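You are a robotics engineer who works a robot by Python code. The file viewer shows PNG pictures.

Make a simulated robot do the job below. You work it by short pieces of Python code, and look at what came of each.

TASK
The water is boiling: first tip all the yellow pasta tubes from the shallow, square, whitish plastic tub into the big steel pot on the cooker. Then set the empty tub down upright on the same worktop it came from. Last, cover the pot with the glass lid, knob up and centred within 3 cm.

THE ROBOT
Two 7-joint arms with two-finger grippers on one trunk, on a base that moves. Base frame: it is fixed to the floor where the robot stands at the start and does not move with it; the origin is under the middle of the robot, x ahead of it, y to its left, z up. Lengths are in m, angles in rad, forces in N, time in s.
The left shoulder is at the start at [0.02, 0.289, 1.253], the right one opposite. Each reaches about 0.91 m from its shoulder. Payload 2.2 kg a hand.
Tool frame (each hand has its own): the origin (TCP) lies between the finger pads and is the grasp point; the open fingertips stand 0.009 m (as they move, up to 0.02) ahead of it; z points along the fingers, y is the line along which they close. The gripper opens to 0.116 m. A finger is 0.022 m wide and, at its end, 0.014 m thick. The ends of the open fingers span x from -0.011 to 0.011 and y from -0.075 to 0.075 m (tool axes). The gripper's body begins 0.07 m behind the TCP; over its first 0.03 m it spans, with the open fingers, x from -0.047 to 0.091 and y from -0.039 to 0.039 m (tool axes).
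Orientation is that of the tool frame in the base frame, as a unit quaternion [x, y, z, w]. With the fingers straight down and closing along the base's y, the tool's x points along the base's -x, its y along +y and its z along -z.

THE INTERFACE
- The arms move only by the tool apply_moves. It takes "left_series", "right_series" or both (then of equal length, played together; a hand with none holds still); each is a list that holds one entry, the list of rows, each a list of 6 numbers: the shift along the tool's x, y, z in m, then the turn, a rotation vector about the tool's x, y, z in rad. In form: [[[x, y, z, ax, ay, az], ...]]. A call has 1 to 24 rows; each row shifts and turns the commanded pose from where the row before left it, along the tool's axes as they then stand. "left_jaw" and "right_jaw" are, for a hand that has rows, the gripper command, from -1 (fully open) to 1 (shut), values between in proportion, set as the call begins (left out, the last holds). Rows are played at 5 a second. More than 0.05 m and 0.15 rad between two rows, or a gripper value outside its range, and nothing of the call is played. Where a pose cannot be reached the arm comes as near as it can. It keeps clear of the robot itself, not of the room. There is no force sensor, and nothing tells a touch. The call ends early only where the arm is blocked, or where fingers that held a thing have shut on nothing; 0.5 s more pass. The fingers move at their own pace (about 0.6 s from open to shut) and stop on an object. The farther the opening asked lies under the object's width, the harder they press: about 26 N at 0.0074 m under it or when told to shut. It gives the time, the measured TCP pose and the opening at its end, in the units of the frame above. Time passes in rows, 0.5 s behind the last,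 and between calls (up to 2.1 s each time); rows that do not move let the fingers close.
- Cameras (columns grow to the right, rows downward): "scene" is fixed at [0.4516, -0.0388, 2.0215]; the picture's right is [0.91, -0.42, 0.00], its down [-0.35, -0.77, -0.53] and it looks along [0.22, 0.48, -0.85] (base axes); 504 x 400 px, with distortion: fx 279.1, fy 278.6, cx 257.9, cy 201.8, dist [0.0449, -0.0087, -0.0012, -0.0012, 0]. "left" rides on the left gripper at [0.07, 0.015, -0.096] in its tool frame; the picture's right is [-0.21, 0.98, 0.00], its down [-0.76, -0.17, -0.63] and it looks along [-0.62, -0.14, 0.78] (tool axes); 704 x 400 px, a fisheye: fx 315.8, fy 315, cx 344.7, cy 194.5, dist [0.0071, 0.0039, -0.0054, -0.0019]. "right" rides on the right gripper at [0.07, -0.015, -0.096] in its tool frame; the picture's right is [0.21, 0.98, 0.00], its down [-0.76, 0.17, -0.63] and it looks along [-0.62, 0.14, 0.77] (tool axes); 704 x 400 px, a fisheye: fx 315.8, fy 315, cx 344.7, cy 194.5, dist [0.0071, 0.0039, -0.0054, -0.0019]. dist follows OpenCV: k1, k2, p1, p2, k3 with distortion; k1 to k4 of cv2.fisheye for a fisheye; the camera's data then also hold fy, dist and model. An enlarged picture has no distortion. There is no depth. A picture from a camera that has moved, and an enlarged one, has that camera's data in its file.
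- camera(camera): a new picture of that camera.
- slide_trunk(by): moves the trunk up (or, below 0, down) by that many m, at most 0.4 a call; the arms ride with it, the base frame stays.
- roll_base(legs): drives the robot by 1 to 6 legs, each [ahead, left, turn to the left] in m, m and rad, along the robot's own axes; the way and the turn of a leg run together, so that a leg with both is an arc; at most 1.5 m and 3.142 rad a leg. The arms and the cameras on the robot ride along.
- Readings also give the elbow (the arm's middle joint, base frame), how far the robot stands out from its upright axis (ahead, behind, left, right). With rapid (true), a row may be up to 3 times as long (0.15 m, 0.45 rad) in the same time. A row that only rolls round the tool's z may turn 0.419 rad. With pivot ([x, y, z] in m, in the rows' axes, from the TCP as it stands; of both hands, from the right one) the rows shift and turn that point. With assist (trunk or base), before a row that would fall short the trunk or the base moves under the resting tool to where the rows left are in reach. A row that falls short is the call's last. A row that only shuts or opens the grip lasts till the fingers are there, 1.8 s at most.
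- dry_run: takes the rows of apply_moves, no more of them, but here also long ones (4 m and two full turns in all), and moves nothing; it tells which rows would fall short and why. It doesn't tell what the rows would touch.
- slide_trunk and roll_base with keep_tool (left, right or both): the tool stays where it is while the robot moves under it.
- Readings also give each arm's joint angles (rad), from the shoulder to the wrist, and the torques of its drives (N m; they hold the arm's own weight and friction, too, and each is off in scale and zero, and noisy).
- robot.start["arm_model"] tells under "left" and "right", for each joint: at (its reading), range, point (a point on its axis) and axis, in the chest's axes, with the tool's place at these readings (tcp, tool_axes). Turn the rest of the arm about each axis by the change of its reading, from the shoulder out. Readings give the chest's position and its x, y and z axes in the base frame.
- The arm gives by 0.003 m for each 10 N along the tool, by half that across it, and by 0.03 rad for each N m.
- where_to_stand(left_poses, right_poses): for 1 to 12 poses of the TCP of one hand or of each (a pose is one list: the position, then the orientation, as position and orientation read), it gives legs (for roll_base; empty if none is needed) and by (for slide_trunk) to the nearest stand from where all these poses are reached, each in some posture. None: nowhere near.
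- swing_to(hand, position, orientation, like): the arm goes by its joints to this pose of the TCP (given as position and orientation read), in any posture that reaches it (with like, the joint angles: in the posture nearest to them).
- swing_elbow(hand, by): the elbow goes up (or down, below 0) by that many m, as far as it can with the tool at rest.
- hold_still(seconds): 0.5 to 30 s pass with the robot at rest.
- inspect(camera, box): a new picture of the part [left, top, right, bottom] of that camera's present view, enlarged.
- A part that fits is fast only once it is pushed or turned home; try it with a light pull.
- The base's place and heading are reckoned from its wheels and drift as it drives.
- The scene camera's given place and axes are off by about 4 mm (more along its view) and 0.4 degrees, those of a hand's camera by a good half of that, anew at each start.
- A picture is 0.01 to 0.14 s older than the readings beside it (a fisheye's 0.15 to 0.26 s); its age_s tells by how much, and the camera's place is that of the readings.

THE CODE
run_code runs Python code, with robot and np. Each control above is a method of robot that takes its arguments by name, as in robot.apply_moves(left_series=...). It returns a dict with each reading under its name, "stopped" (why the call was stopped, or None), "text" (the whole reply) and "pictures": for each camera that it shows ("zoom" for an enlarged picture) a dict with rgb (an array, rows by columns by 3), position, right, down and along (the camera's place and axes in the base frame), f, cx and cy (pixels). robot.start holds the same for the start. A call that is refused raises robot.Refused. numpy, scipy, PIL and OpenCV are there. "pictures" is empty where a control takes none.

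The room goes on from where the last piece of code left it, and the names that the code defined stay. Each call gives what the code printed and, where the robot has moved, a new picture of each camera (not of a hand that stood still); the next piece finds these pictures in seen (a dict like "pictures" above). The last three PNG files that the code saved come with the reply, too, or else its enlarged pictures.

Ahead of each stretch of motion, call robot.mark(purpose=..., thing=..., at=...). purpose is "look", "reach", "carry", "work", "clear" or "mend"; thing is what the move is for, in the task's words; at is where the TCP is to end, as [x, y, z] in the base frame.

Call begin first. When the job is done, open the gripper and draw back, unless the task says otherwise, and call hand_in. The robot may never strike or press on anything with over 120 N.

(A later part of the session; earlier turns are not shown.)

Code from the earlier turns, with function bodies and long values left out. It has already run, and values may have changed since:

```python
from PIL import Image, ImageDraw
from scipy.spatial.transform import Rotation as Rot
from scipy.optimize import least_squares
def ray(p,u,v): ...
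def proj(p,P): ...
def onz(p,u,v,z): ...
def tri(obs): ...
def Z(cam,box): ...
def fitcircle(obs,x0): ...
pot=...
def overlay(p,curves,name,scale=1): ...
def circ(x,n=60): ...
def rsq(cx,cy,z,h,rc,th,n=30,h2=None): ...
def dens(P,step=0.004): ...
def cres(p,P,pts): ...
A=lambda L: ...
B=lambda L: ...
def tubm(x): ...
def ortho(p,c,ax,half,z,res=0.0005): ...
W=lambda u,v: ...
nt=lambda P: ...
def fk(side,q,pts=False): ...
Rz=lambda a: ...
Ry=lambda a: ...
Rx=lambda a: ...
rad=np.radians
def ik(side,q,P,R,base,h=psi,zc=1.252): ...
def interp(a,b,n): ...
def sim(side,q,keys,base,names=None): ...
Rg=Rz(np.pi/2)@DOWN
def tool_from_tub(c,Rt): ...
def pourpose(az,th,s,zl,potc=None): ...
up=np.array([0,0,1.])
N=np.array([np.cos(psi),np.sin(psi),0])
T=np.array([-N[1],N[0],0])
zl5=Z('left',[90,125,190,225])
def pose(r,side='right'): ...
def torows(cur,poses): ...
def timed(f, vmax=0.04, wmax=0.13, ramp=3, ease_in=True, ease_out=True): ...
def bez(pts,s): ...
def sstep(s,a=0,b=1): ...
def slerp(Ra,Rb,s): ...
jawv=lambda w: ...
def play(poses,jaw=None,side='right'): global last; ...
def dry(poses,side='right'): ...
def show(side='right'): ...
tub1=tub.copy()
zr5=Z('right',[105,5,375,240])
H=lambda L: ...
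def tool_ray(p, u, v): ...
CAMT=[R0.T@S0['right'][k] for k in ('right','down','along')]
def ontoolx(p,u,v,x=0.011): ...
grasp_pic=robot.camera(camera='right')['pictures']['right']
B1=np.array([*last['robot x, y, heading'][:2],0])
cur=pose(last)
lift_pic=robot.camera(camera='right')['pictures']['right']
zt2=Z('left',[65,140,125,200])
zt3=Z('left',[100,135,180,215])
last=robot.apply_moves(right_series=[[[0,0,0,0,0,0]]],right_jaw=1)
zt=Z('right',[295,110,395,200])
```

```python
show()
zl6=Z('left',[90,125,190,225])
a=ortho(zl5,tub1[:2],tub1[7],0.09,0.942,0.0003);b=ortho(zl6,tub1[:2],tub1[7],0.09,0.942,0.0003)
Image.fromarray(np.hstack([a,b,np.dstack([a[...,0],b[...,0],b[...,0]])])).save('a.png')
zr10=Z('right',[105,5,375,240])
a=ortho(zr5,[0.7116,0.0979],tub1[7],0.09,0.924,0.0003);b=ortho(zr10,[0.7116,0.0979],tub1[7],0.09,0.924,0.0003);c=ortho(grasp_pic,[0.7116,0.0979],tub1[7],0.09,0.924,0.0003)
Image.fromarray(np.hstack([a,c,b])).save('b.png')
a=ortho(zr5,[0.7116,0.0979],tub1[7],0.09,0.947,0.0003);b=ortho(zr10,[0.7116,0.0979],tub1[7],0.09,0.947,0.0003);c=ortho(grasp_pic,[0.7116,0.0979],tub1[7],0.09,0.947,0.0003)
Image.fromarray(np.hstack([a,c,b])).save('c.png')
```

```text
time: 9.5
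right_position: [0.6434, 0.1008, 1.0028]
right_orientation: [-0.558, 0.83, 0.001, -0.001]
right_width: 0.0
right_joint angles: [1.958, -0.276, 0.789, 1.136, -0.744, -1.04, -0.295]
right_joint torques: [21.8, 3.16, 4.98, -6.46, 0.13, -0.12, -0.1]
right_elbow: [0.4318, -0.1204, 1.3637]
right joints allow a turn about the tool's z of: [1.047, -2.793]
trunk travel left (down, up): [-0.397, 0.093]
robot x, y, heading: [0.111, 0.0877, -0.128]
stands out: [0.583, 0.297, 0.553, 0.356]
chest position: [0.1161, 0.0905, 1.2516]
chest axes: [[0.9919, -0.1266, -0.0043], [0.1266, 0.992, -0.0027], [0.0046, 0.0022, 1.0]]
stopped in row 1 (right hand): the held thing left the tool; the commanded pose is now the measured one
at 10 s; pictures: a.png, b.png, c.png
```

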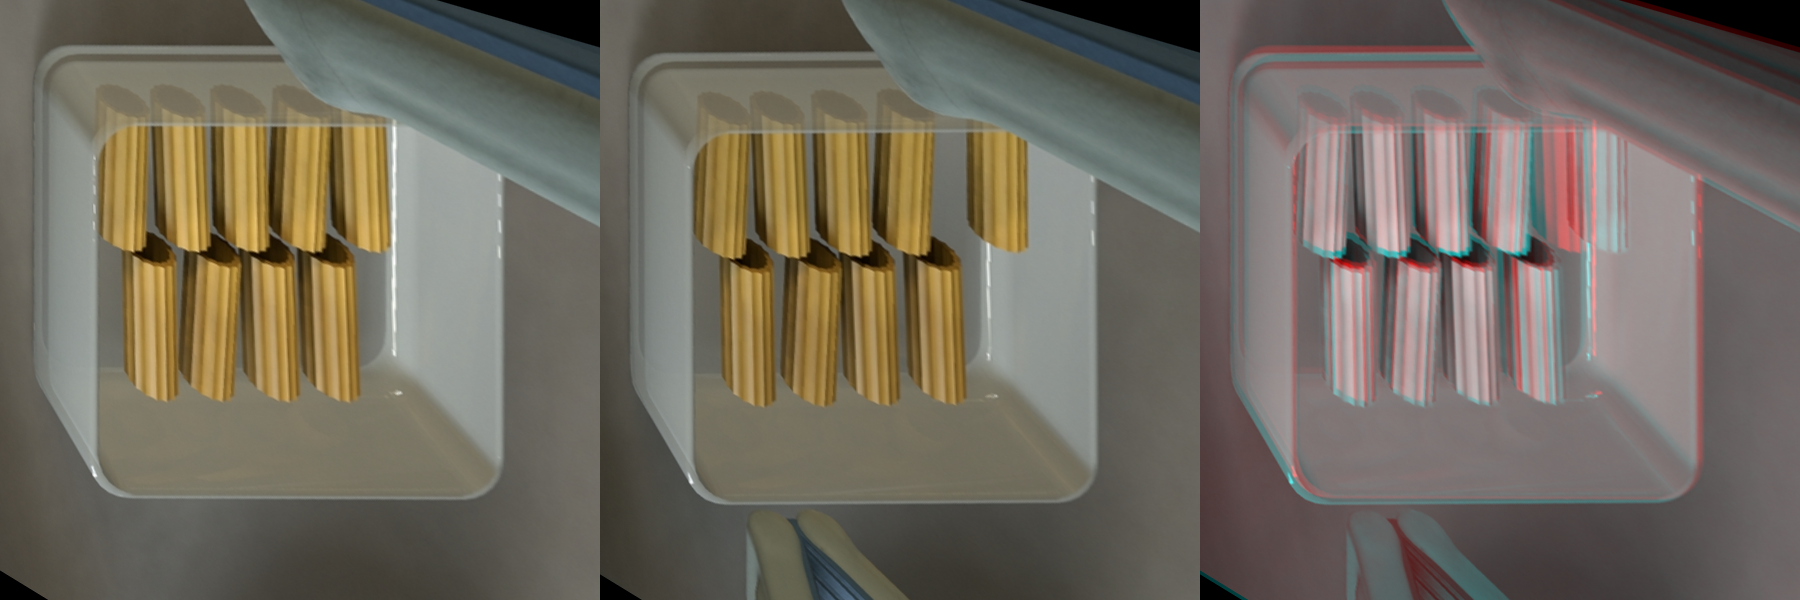

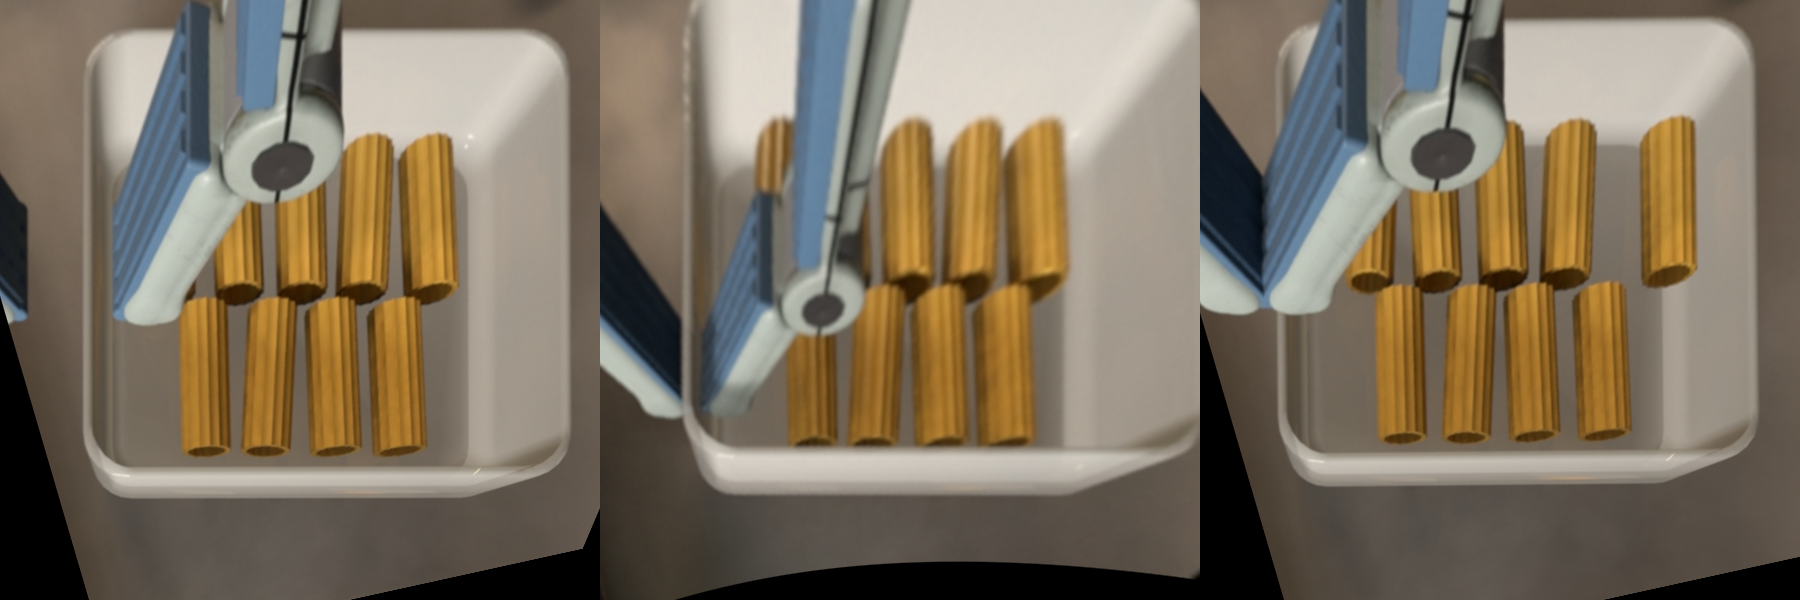

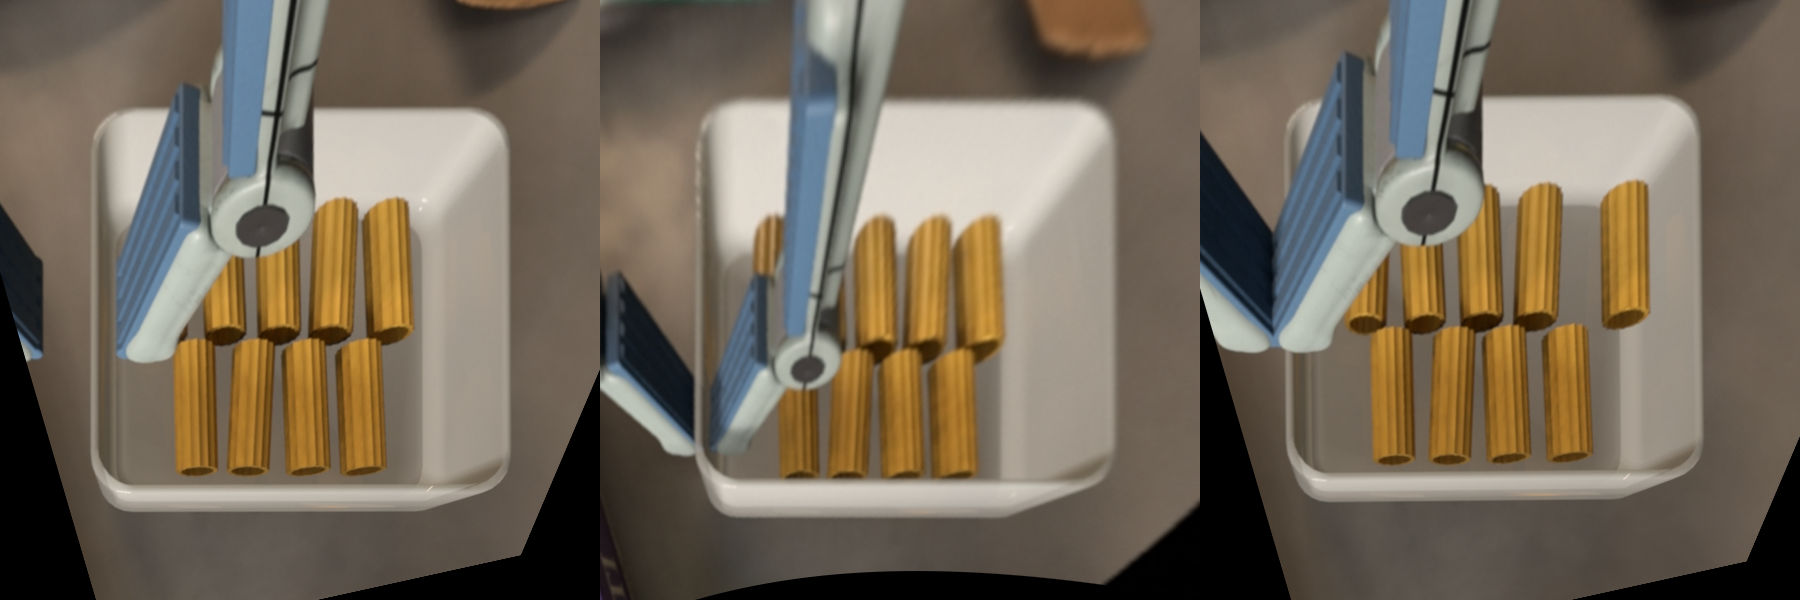

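```python
th=tub1[7]
Ci=np.array([0.7116,0.0979,0])+Rz(th)@np.array([-0.0614,-0.0517,0])
azg=th+rad(0.5)+rad(45);dg=np.array([np.cos(azg),np.sin(azg),0])
cur=pose(last)
tcp_cam=zr10['position']-cur[1]@np.array([0.07,-0.015,-0.096]);print(tcp_cam-cur[0])
Gc=Ci+0.005*dg+0.947*up-(tcp_cam-cur[0]);Rgc=Rz(azg)@Rg
robot.mark(purpose='mend',thing='plastic tub with the pasta tubes',at=[float(v) for v in Gc])
pre=Gc+0.03*up
play(timed(lambda s:(bez([cur[0],pre+0.015*up,pre],s),slerp(cur[1],Rgc,s)),ramp=2,wmax=0.145),jawv(0.026));show();print(pre)
zr11=Z('right',[255,60,435,220]);Image.fromarray(zr11['rgb']).save('a.png')
def ortho_tool(p,z,half=0.05,res=0.0001,w=0.025):
    Rn=np.stack([p['right'],p['down'],p['along']],1)@np.linalg.inv(np.stack(CAMT,1))
    c=p['position']-Rn@np.array([0.07,-0.015,-0.096])
    az=np.arctan2(-Rn[1,1],-Rn[0,1])
    im=Image.fromarray(ortho(p,c,az,half,z,res));d=ImageDraw.Draw(im);n=im.width/2
    for sg in (1,-1):
        x0,x1=sorted([n+(0.0009+sg*w/2)/res,n+(0.0009+sg*(w/2+0.012))/res]);d.rectangle([x0,n-0.011/res,x1,n+0.011/res],outline='red')
    d.line([n-20,n,n+20,n],fill='lime');d.line([n,n-20,n,n+20],fill='lime');return im
ortho_tool(robot.camera(camera='right')['pictures']['right'],0.947).save('b.png')
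```

```text
[0.0015 0.0013 0.0001]
time: 11.3
right_position: [0.6387, 0.0741, 0.9762]
right_orientation: [0.838, -0.546, 0.001, 0.003]
right_width: 0.0244
right_joint angles: [1.885, -0.171, 0.869, 1.223, -0.941, -1.035, -1.012]
right_joint torques: [22.56, 2.27, 5.56, -4.77, 0.02, 0.1, -0.03]
right_elbow: [0.4445, -0.1598, 1.3429]
right joints allow a turn about the tool's z of: [2.094, -2.094]
trunk travel left (down, up): [-0.397, 0.093]
robot x, y, heading: [0.111, 0.0877, -0.128]
stands out: [0.601, 0.297, 0.552, 0.352]
chest position: [0.1163, 0.09, 1.2512]
chest axes: [[0.9919, -0.1266, -0.0045], [0.1266, 0.992, -0.0023], [0.0048, 0.0017, 1.0]]
[0.6384 0.0736 0.9769]
at 11 s; pictures: scene, right, a.png, b.png
```

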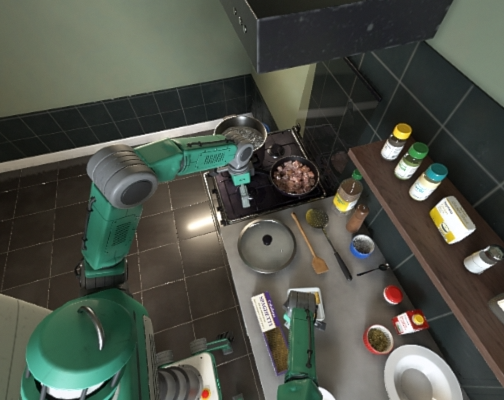

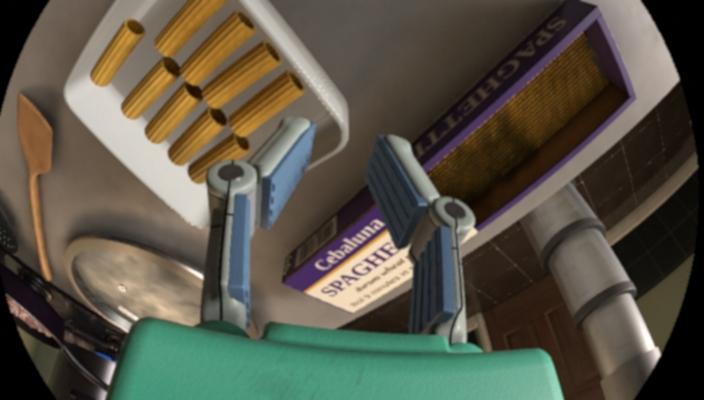

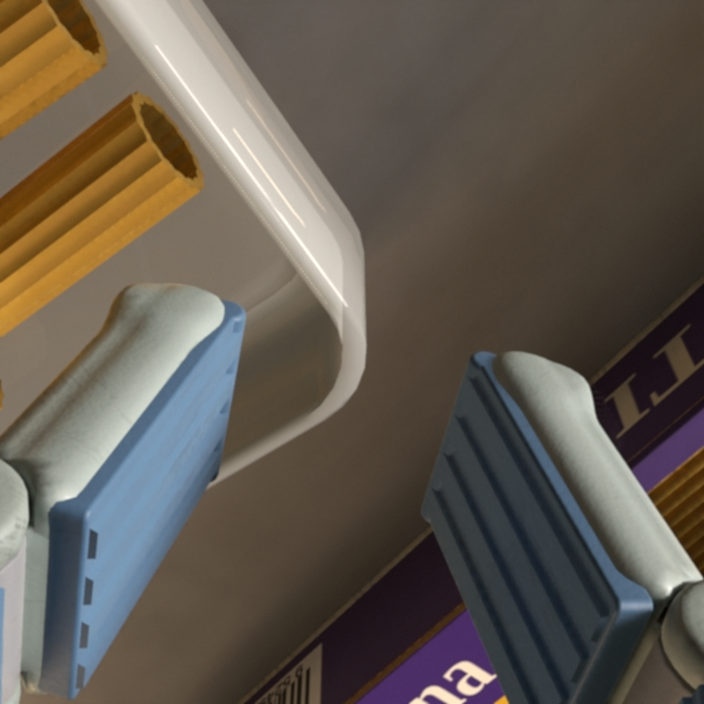

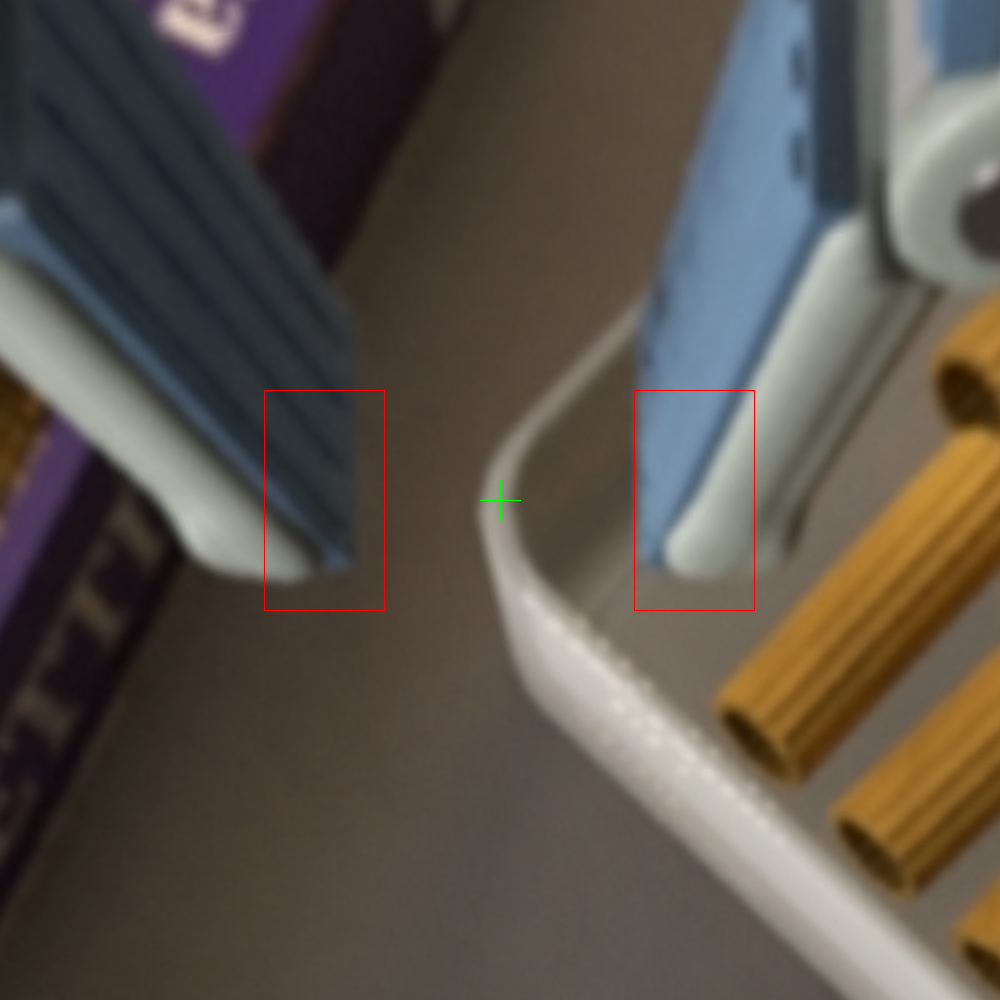

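```python
cur=pose(last); tgt=cur[0]+cur[1]@np.array([0.0,-0.0012,0.030])
robot.mark(purpose='mend',thing='plastic tub with the pasta tubes',at=[float(v) for v in tgt])
play(timed(lambda s:(bez([cur[0],tgt],s),cur[1]),vmax=0.015,ramp=2))
print(last['right_position'],tgt,last['time'])
last=robot.apply_moves(right_series=[[[0,0,0,0,0,0]]*6],right_jaw=1);show()
Pgr,Rgr=pose(last)
grasp_pic=robot.camera(camera='right')['pictures']['right']
zr12=Z('right',[255,60,435,220])
```

```text
[0.6392, 0.0749, 0.9475] [0.6397 0.0744 0.9462] 12.4
time: 14.2
right_position: [0.6395, 0.0747, 0.947]
right_orientation: [0.837, -0.548, -0.001, 0.001]
right_width: 0.0136
right_joint angles: [1.834, -0.19, 0.836, 1.194, -0.953, -0.995, -1.014]
right_joint torques: [22.09, 1.51, 5.66, -4.71, 0.1, -0.03, -0.09]
right_elbow: [0.4483, -0.1538, 1.3284]
right joints allow a turn about the tool's z of: [2.094, -2.094]
trunk travel left (down, up): [-0.397, 0.093]
robot x, y, heading: [0.111, 0.0877, -0.128]
stands out: [0.602, 0.297, 0.553, 0.353]
chest position: [0.1162, 0.0902, 1.2512]
chest axes: [[0.9919, -0.1266, -0.0044], [0.1266, 0.992, -0.0025], [0.0047, 0.0019, 1.0]]
at 14 s; pictures: scene, right, 057_zoom.png
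```

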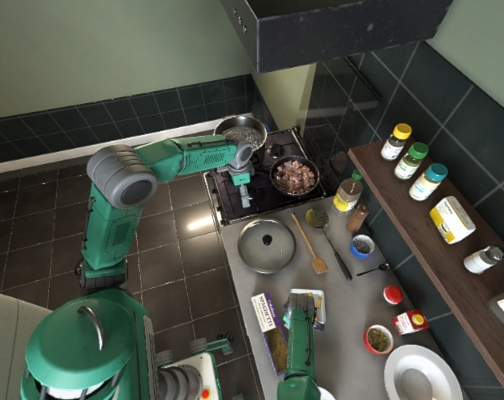

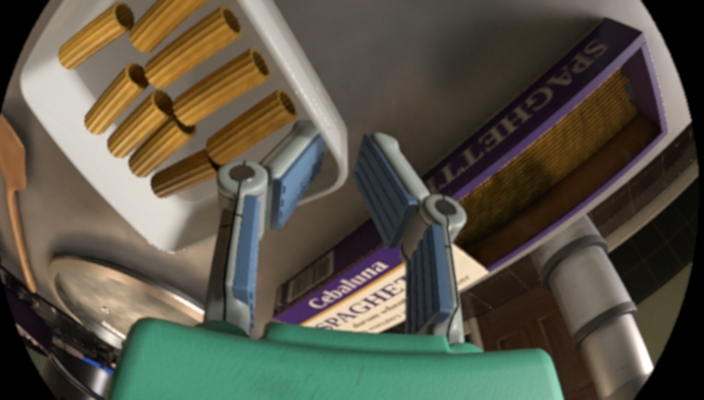

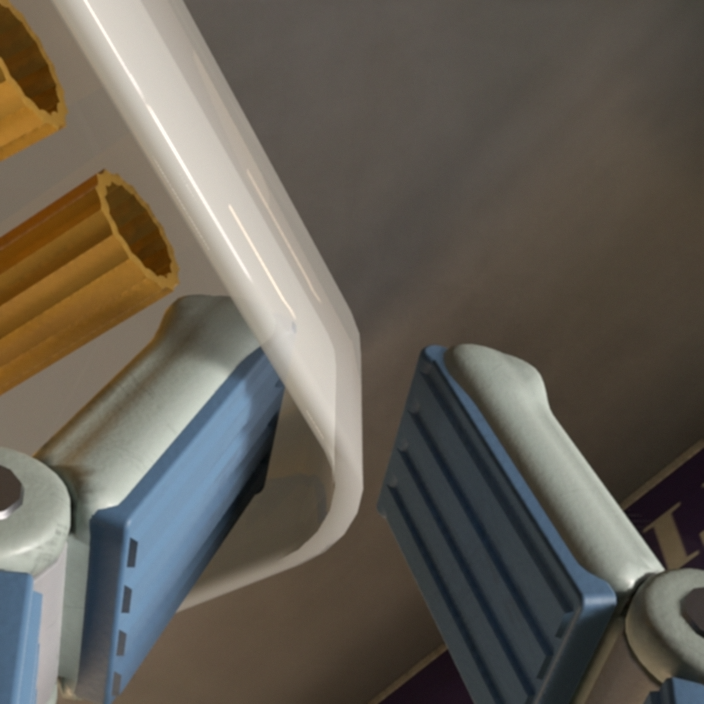

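```python
robot.mark(purpose='carry',thing='plastic tub with the pasta tubes',at=[0.77,0.93,1.17])
cur=pose(last)
play(timed(lambda s:(cur[0]+0.04*s*up,cur[1]),vmax=0.012,ramp=2),jaw=1);show()
lift_pic=robot.camera(camera='right')['pictures']['right']
Image.fromarray(np.vstack([grasp_pic['rgb'][0:320,0:480],lift_pic['rgb'][0:320,0:480]])).resize((960,1280),Image.LANCZOS).save('a.png')
Image.fromarray(Z('left',[40,90,190,260])['rgb']).save('b.png')
```

```text
time: 15.5
right_position: [0.6408, 0.0744, 0.9871]
right_orientation: [0.837, -0.548, -0.001, 0.002]
right_width: 0.0136
right_joint angles: [1.906, -0.171, 0.866, 1.223, -0.915, -1.04, -1.023]
right_joint torques: [21.85, 2.82, 6.03, -5.46, 0.11, -0.02, -0.13]
right_elbow: [0.4428, -0.1583, 1.3516]
right joints allow a turn about the tool's z of: [2.094, -2.094]
trunk travel left (down, up): [-0.397, 0.093]
robot x, y, heading: [0.111, 0.0877, -0.128]
stands out: [0.602, 0.297, 0.553, 0.352]
chest position: [0.1161, 0.0902, 1.2512]
chest axes: [[0.9919, -0.1266, -0.0043], [0.1266, 0.992, -0.0025], [0.0046, 0.0019, 1.0]]
at 16 s; pictures: scene, right, a.png, b.png
```

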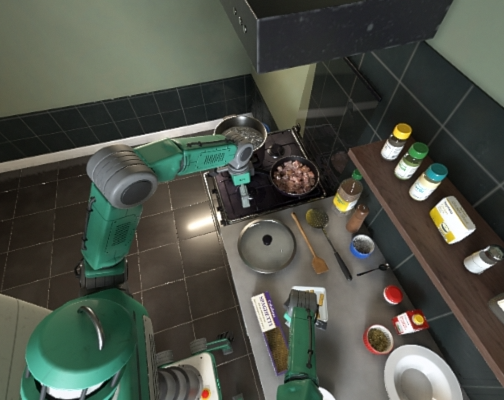

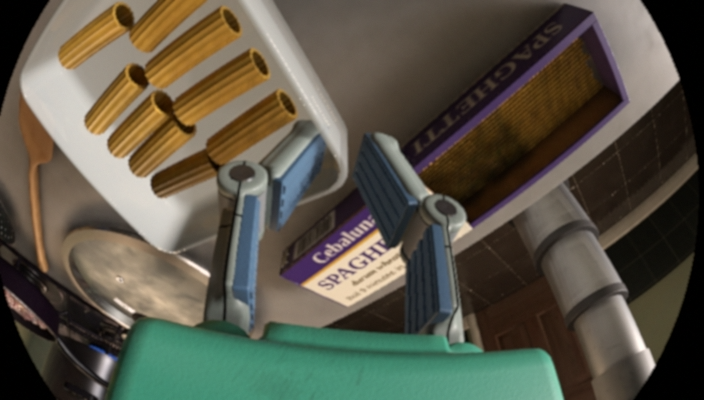

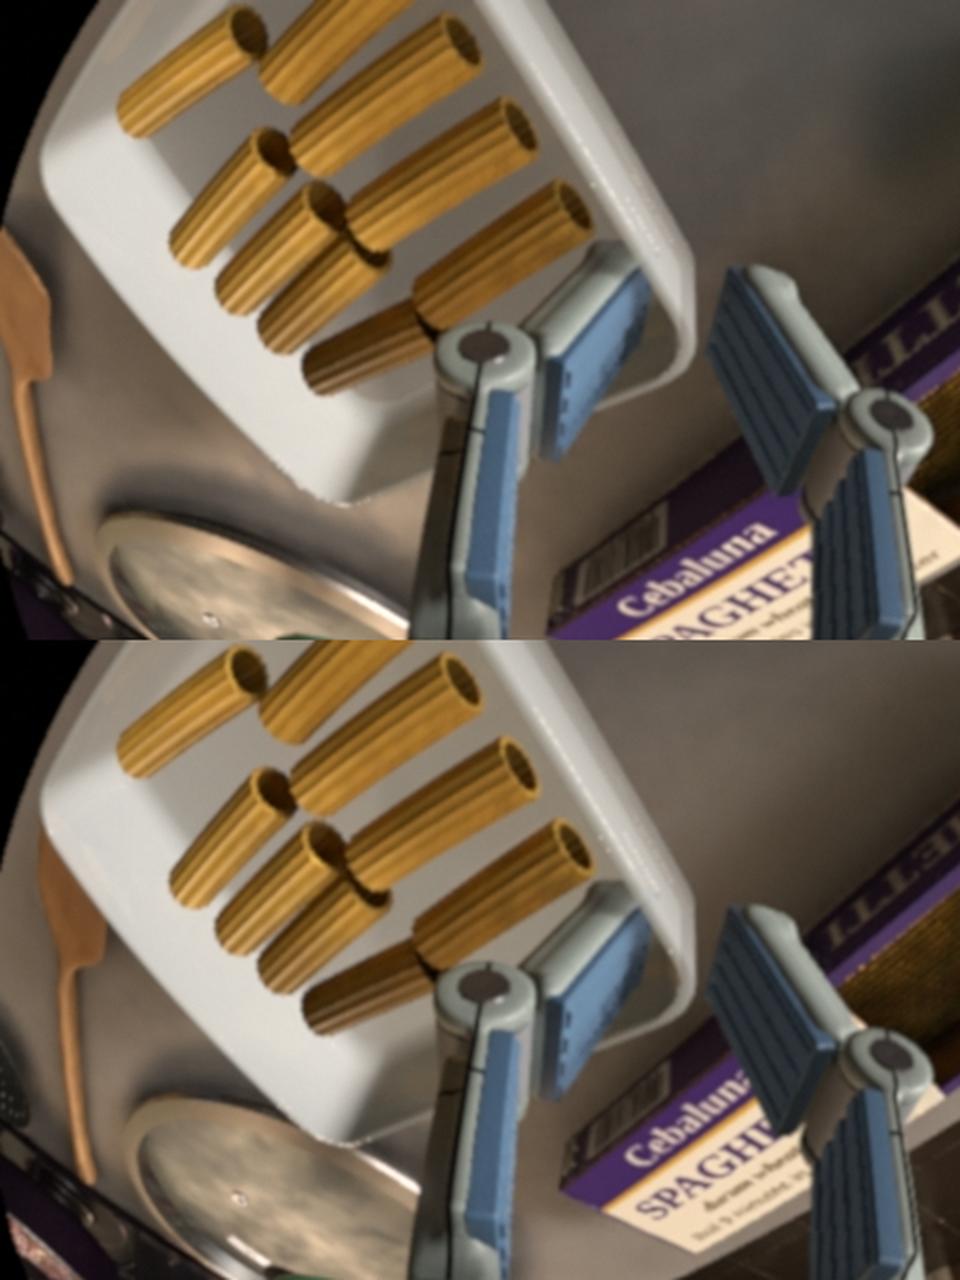

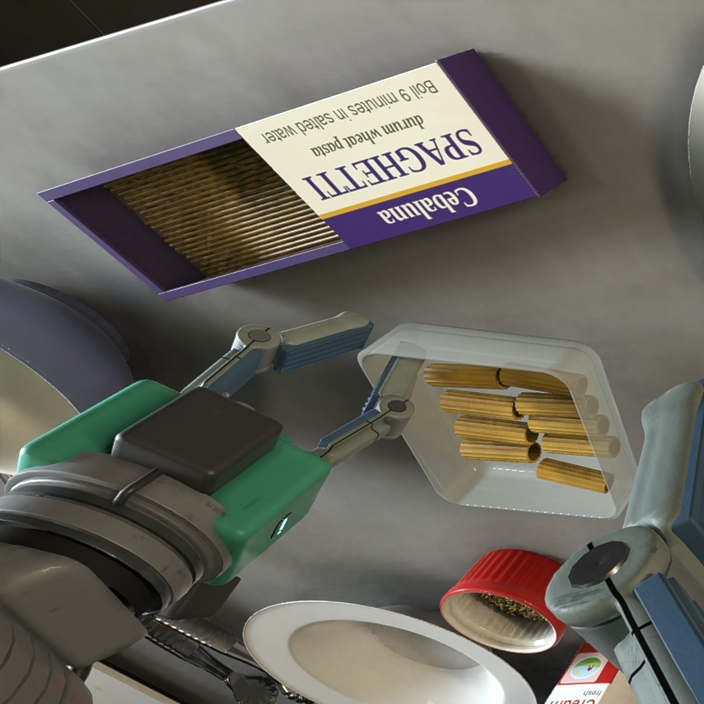

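```python
zl7=Z('left',[80,140,180,240])
Image.fromarray(zl7['rgb']).resize((1408,1408),Image.LANCZOS).save('b.png')
Image.fromarray(lift_pic['rgb'][0:280,0:380]).resize((1520,1120),Image.LANCZOS).save('a.png')
zs8=Z('scene',[270,276,346,336]);Image.fromarray(zs8['rgb']).resize((1008,792),Image.LANCZOS).save('c.png')
```

```text
at 16 s; pictures: b.png, a.png, c.png
```

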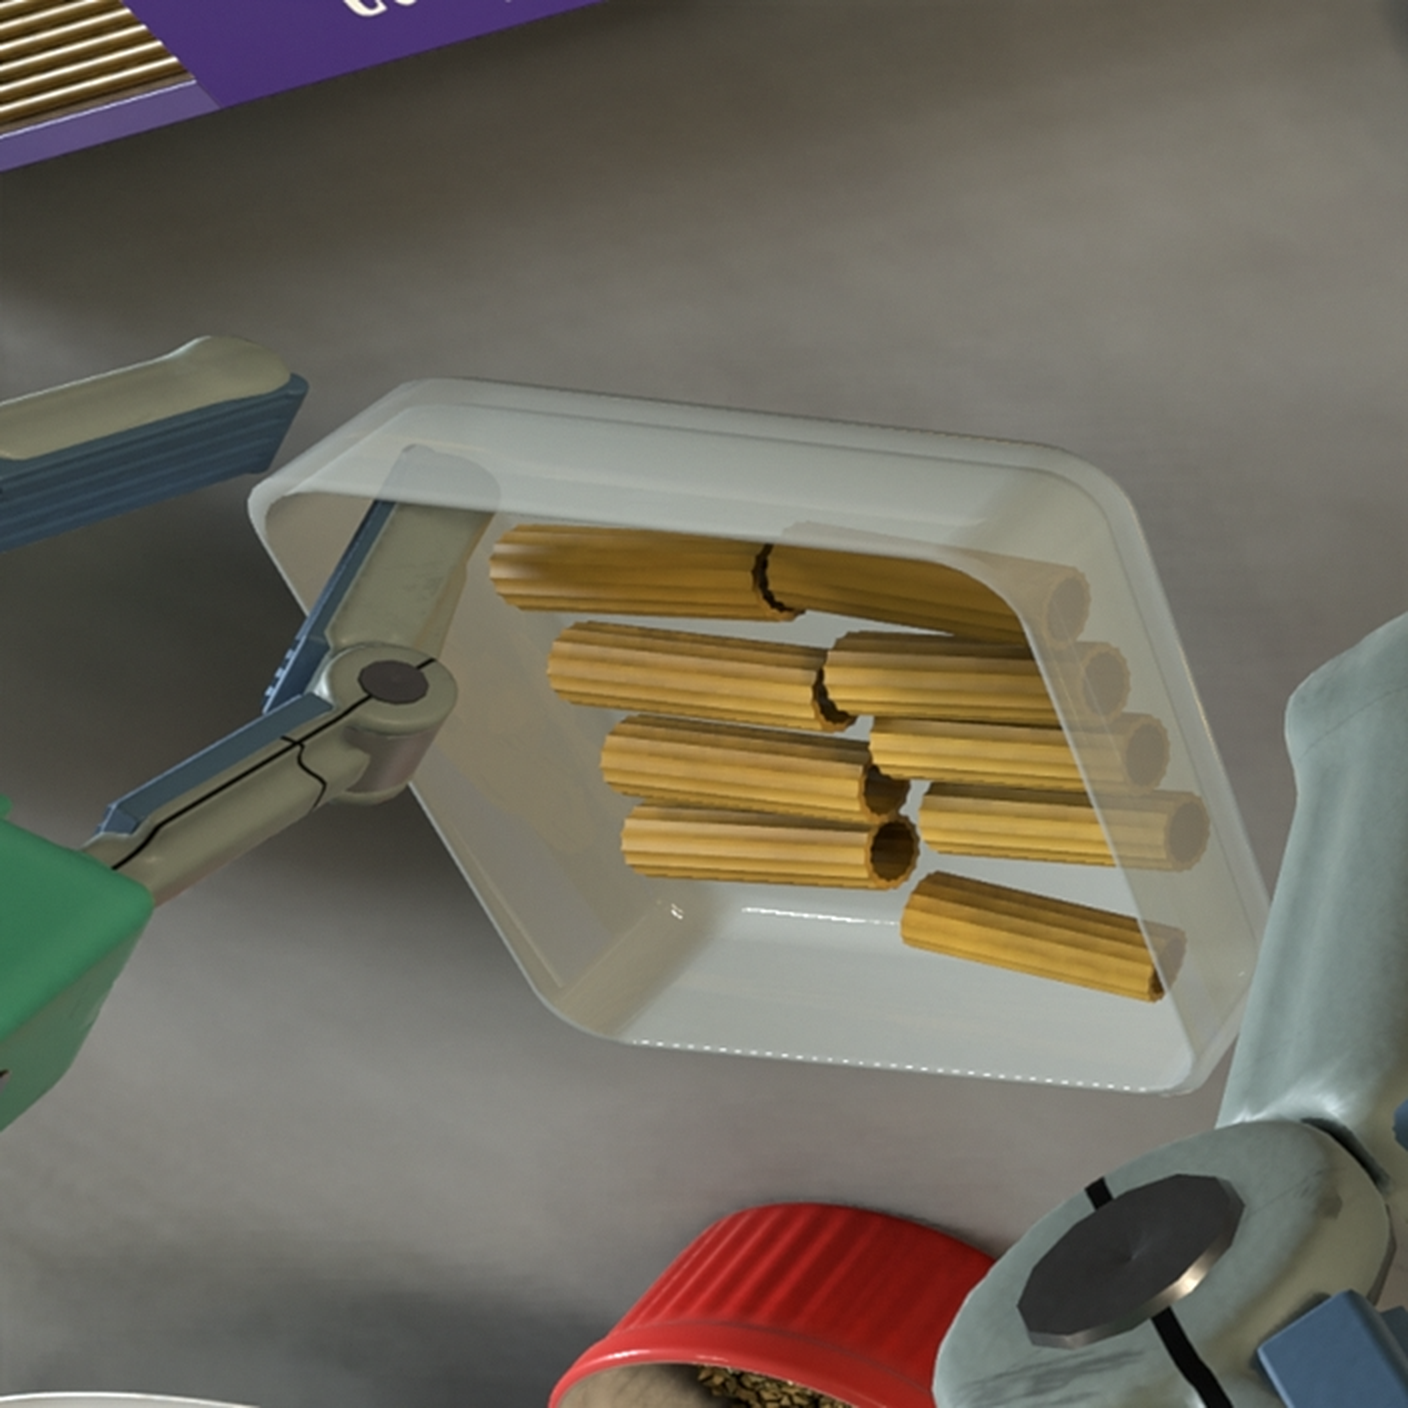

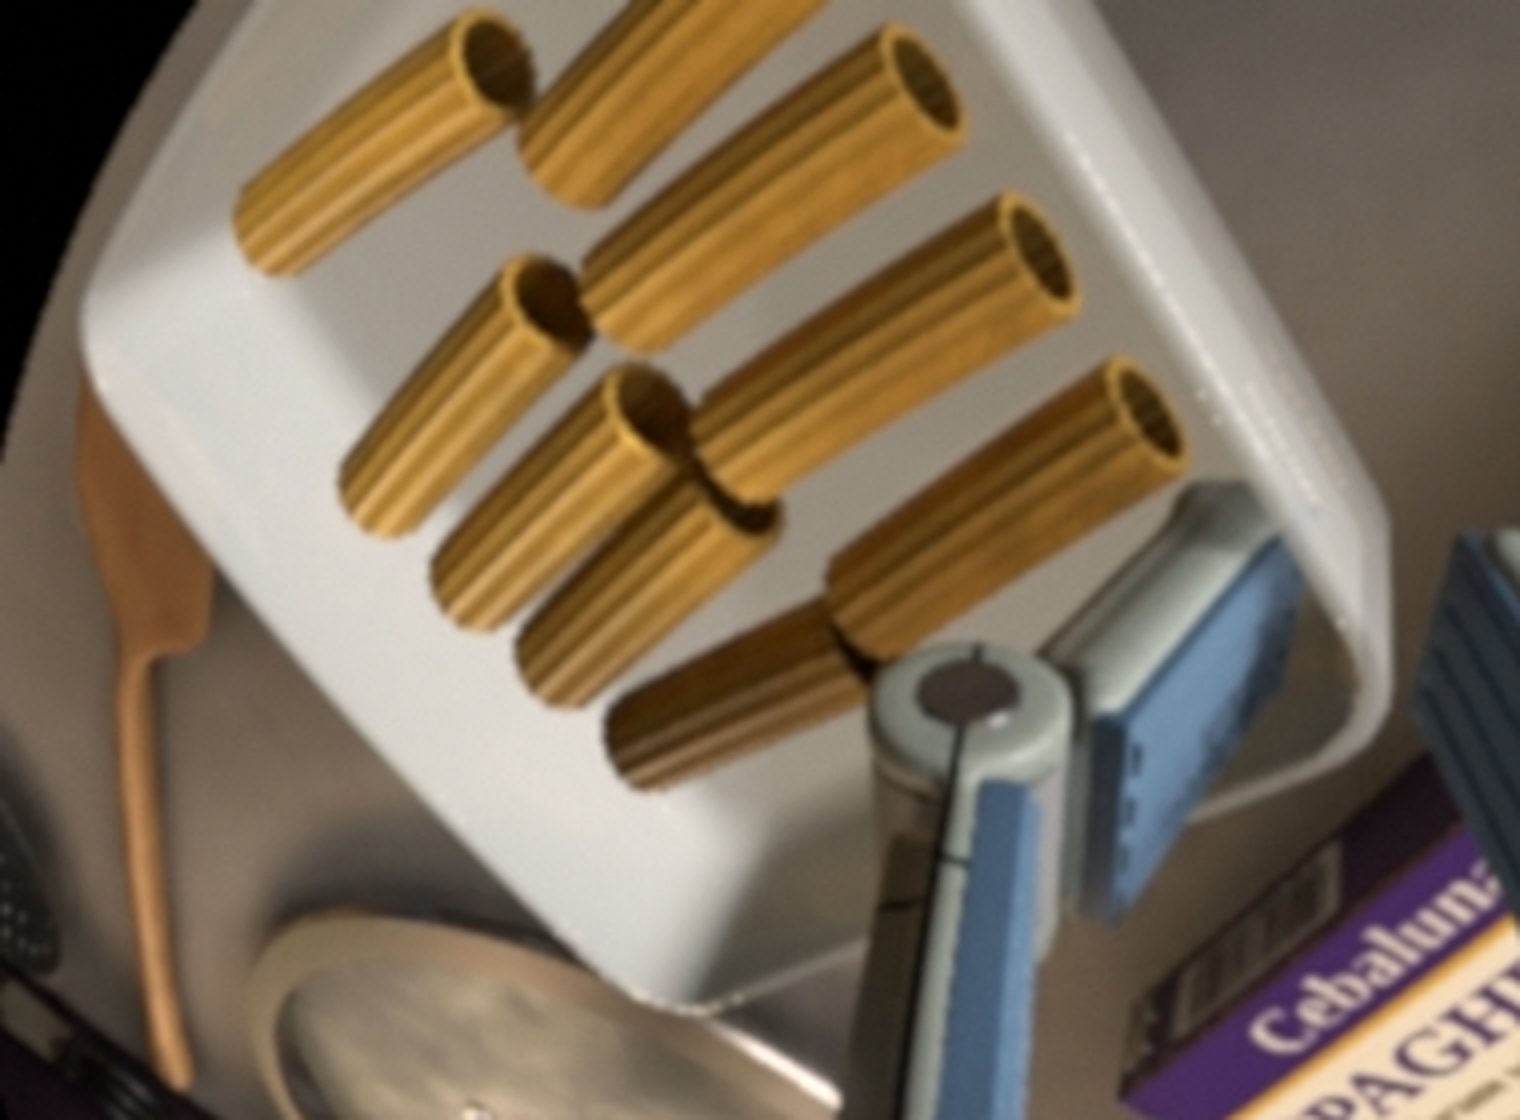

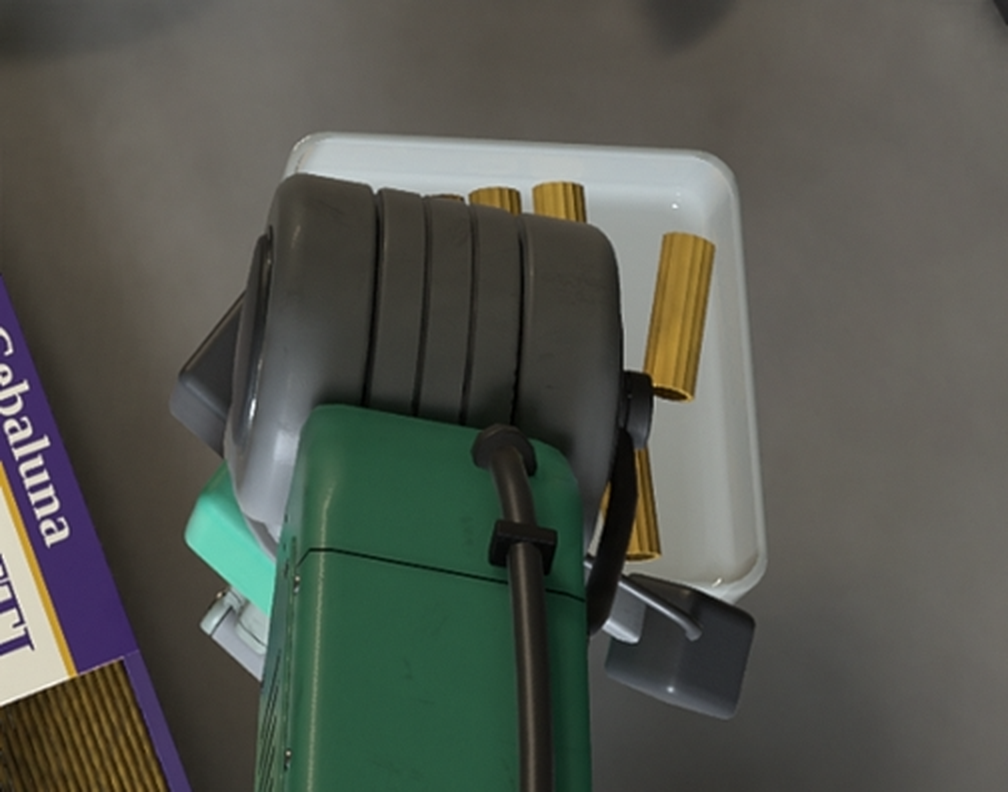

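```python
Q=lambda L:[(u/4-0.375,v/4-0.375) for u,v in L]
hx,hy,hz=0.0627,0.0573,0.033
OUT=rsq(0,0,0,hx,0.012,0,h2=hy);INN=rsq(0,0,0,hx-0.0025,0.0095,0,h2=hy-0.0025);BOT=rsq(0,0,-hz+0.002,hx,0.012,0,h2=hy)
r_o=Q([(255,0),(150,180),(80,320),(100,400),(220,577),(440,820),(630,992),(700,1016),(850,955),(1250,812),(1392,700)])
r_i=Q([(955,0),(1130,280),(1290,545)])
l_o=H([(247,505),(290,597),(470,885),(545,1003),(620,1044),(900,1073),(1160,1096)])
l_i=H([(330,493),(600,517),(900,552),(1050,690),(1150,965)])
s_o=H([(330,131),(500,140),(700,151),(737,190),(752,380),(767,560)])
Pn,Rn=pose(last)
def tp(x): return x[:3],Rot.from_rotvec(x[3:6]).as_matrix()@Rz(tub1[7])
def res(x):
    c,R=tp(x);o=OUT@R.T+c;i=INN@R.T+c;dl=x[6:9];ds=np.r_[x[9:11],0]
    return np.array([2*v for v in cres(lift_pic,dens(o,0.002),r_o)+cres(lift_pic,dens(i,0.002),r_i)]+cres(zl7,o+dl,l_o)+cres(zl7,i+dl,l_i)+cres(zs8,o+ds,s_o)+list(x[6:11]/0.004))
s=least_squares(res,[0.71,0.1,1.005,0.1,-0.25,0,0.001,0.001,-0.002,-0.003,-0.003],x_scale=0.01);print(s.x,s.fun.round(1))
c,Rt=tp(s.x);print('tilt',np.degrees(np.arccos(Rt[2,2])),'normal in tool',Rn.T@Rt[:,2])
c_T=Rn.T@(c-Pn);R_T=Rn.T@Rt;print(c_T,R_T)
for k in [(1,1),(1,-1),(-1,1),(-1,-1)]: print(k,c_T+R_T@np.array([k[0]*hx,k[1]*hy,0]),c_T+R_T@np.array([k[0]*hx,k[1]*hy,-hz]))
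overlay(zl7,[dens(m@Rt.T+c+s.x[6:9]) for m in (OUT,INN,BOT)],'a.png');overlay(lift_pic,[dens(m@Rt.T+c) for m in (OUT,INN,BOT)],'b.png',2)
Image.fromarray(Z('left',[20,120,170,300])['rgb']).save('c.png')
```

```text
[ 0.7164  0.0945  0.9861  0.0007 -0.0033 -0.0974 -0.0033 -0.002  -0.0091
 -0.0058 -0.0036] [ 0.5 -3.7  0.3  0.6  3.9  1.7 -1.1 -1.2 -4.5  2.4 -0.3  1.3  1.1 -0.6
 -0.5  2.5 -0.2 -1.2 -0.9 -0.1 -0.8 -2.   0.9  0.   1.9 -1.4  0.1  0.
 -0.  -0.6 -0.5  0.9 -0.8 -0.5 -2.3 -1.5 -0.9]
tilt 0.19458139531735627 normal in tool [-0.0004  0.0077 -1.    ]
[ 0.0118 -0.0773  0.0006] [[ 0.7789 -0.6271 -0.0004]
 [-0.6271 -0.7789  0.0077]
 [-0.0051 -0.0058 -1.    ]]
(1, 1) [ 0.0247 -0.1613 -0.    ] [ 0.0247 -0.1615  0.033 ]
(1, -1) [ 0.0966 -0.072   0.0006] [ 0.0966 -0.0723  0.0336]
(-1, 1) [-0.0729 -0.0826  0.0006] [-0.0729 -0.0829  0.0336]
(-1, -1) [-0.0011  0.0066  0.0013] [-0.0011  0.0064  0.0343]
at 16 s; pictures: a.png, b.png, c.png
```

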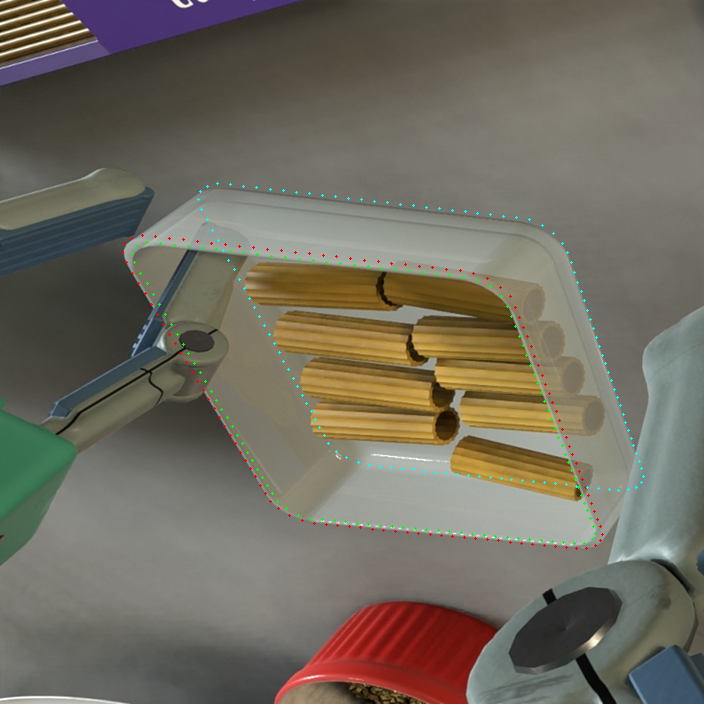

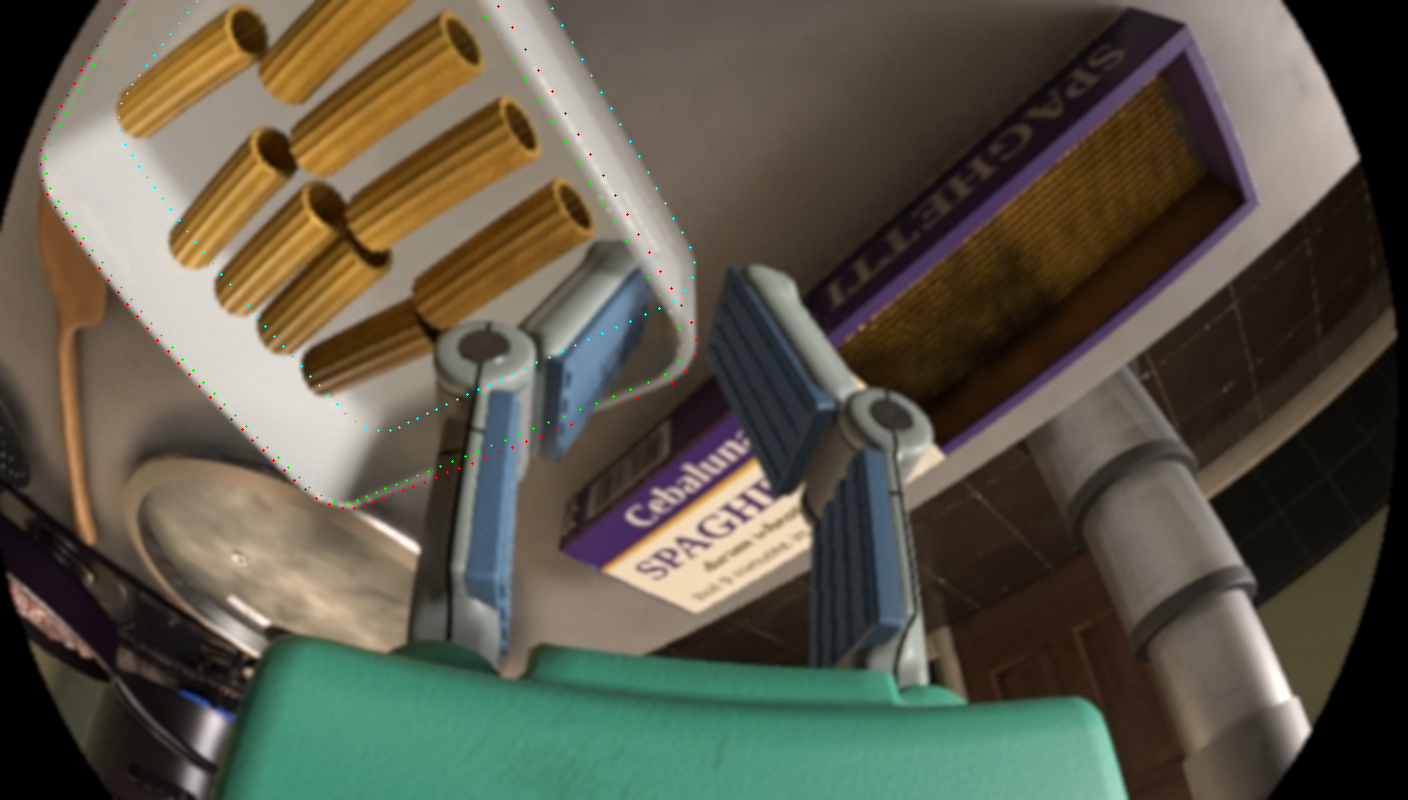

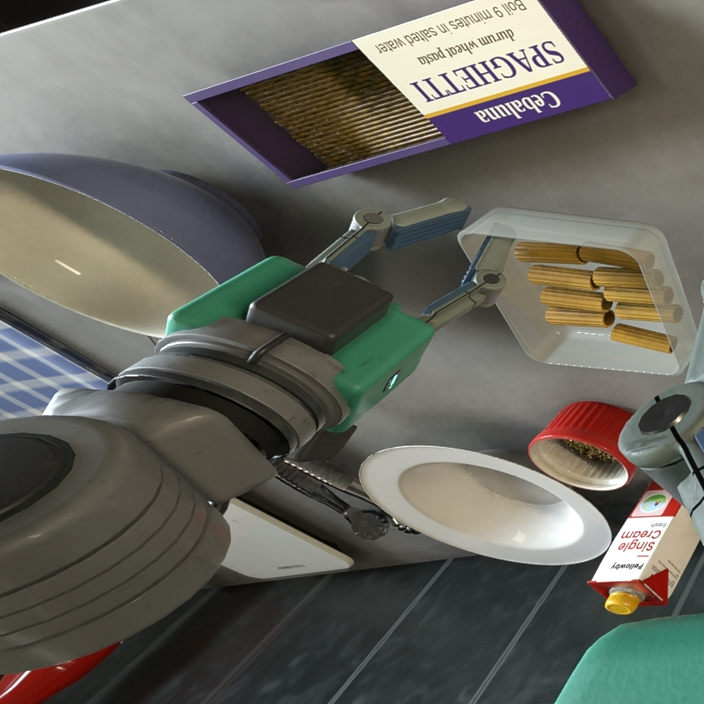

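```python
# pour frame in the tool: x toward the far corner, z up out of the tub
dT=R_T@np.array([1,1,0])/np.sqrt(2);dT[2]=0;dT/=np.linalg.norm(dT)
zT=np.array([0,0,-1.]);F_T=np.stack([dT,np.cross(zT,dT),zT],1)
lip_T=c_T+R_T@np.array([hx-0.0035,hy-0.0035,0])
def pourpose(az,th,s,zl,potc=None):
    potc=pot if potc is None else potc
    R=Rz(az)@Ry(th)@F_T.T;lip=np.array([potc[0]+s*np.cos(az),potc[1]+s*np.sin(az),potc[2]+zl])
    return lip-R@lip_T,R
AZ=rad(-97)
cur=pose(last);Rc=Rz(AZ)@F_T.T
Pc=0.635*N+0.17*T+1.165*up
ps=timed(lambda s:(bez([cur[0],cur[0]+0.09*up,Pc],s),slerp(cur[1],Rc,s*s*(2-s) if False else np.clip((s-0.08)/0.92,0,1))),vmax=0.03,wmax=0.13,ramp=4)
print(len(ps),dry(ps))
q=sim('right',last['right_joint angles'],[(Pc,Rc)],B1)
B2=0.105*N+0.89*T
KEY=[(20,0.085,0.05),(40,0.01,0.045),(60,-0.025,0.025),(80,-0.035,0.015),(100,-0.035,0.02),(122,-0.025,0.04)]
q=sim('right',q,[pourpose(AZ,rad(t),s,z) for t,s,z in KEY],B2)
robot.mark(purpose='carry',thing='plastic tub with the pasta tubes',at=[float(v) for v in Pc+0.79*T])
play(ps,jaw=1);show()
```

```text
19 every row is in reach
0 [0.651 0.088 1.165] [ 2.25 -0.3   0.71  1.05 -0.39 -1.25  0.7 ] 0.0 el [ 0.39 -0.11  1.45] wr [0.651 0.088 1.373]
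0 [0.801 0.949 1.169] [ 2.07 -0.32  0.82  0.79 -0.32 -1.14  0.63] 0.0 el [0.52 0.68 1.4 ] wr [0.792 0.879 1.364]
1 [0.807 0.996 1.211] [ 2.05 -0.23  0.97  0.86 -0.2  -0.93  0.54] 0.0 el [0.53 0.65 1.4 ] wr [0.791 0.864 1.37 ]
2 [0.806 0.989 1.227] [ 1.94 -0.02  1.15  1.1  -0.12 -0.64  0.34] 0.0 el [0.55 0.57 1.37] wr [0.784 0.811 1.331]
3 [0.801 0.948 1.235] [ 1.69  0.21  1.42  1.29 -0.07 -0.51  0.05] 0.0 el [0.55 0.49 1.29] wr [0.776 0.745 1.272]
4 [0.794 0.894 1.24 ] [ 1.36  0.34  1.75  1.38  0.   -0.56 -0.25] 0.0 el [0.54 0.45 1.19] wr [0.769 0.691 1.204]
5 [0.786 0.828 1.239] [ 1.05  0.35  2.04  1.38  0.12 -0.76 -0.5 ] 0.0 el [0.5  0.45 1.09] wr [0.765 0.653 1.129]
time: 19.8
right_position: [0.65, 0.0866, 1.1646]
right_orientation: [0.006, 1.0, 0.0, 0.004]
right_width: 0.0136
right_joint angles: [2.292, -0.304, 0.679, 1.091, -0.351, -1.216, 0.677]
right_joint torques: [20.12, 6.69, 2.65, -7.98, -0.02, 0.03, -0.14]
right_elbow: [0.3805, -0.1081, 1.4597]
right joints allow a turn about the tool's z of: [0.0, -4.014]
trunk travel left (down, up): [-0.397, 0.093]
robot x, y, heading: [0.111, 0.0877, -0.128]
stands out: [0.59, 0.297, 0.553, 0.357]
chest position: [0.1159, 0.0905, 1.2518]
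chest axes: [[0.9919, -0.1266, -0.0042], [0.1266, 0.992, -0.0027], [0.0045, 0.0022, 1.0]]
at 20 s; pictures: scene, right
```

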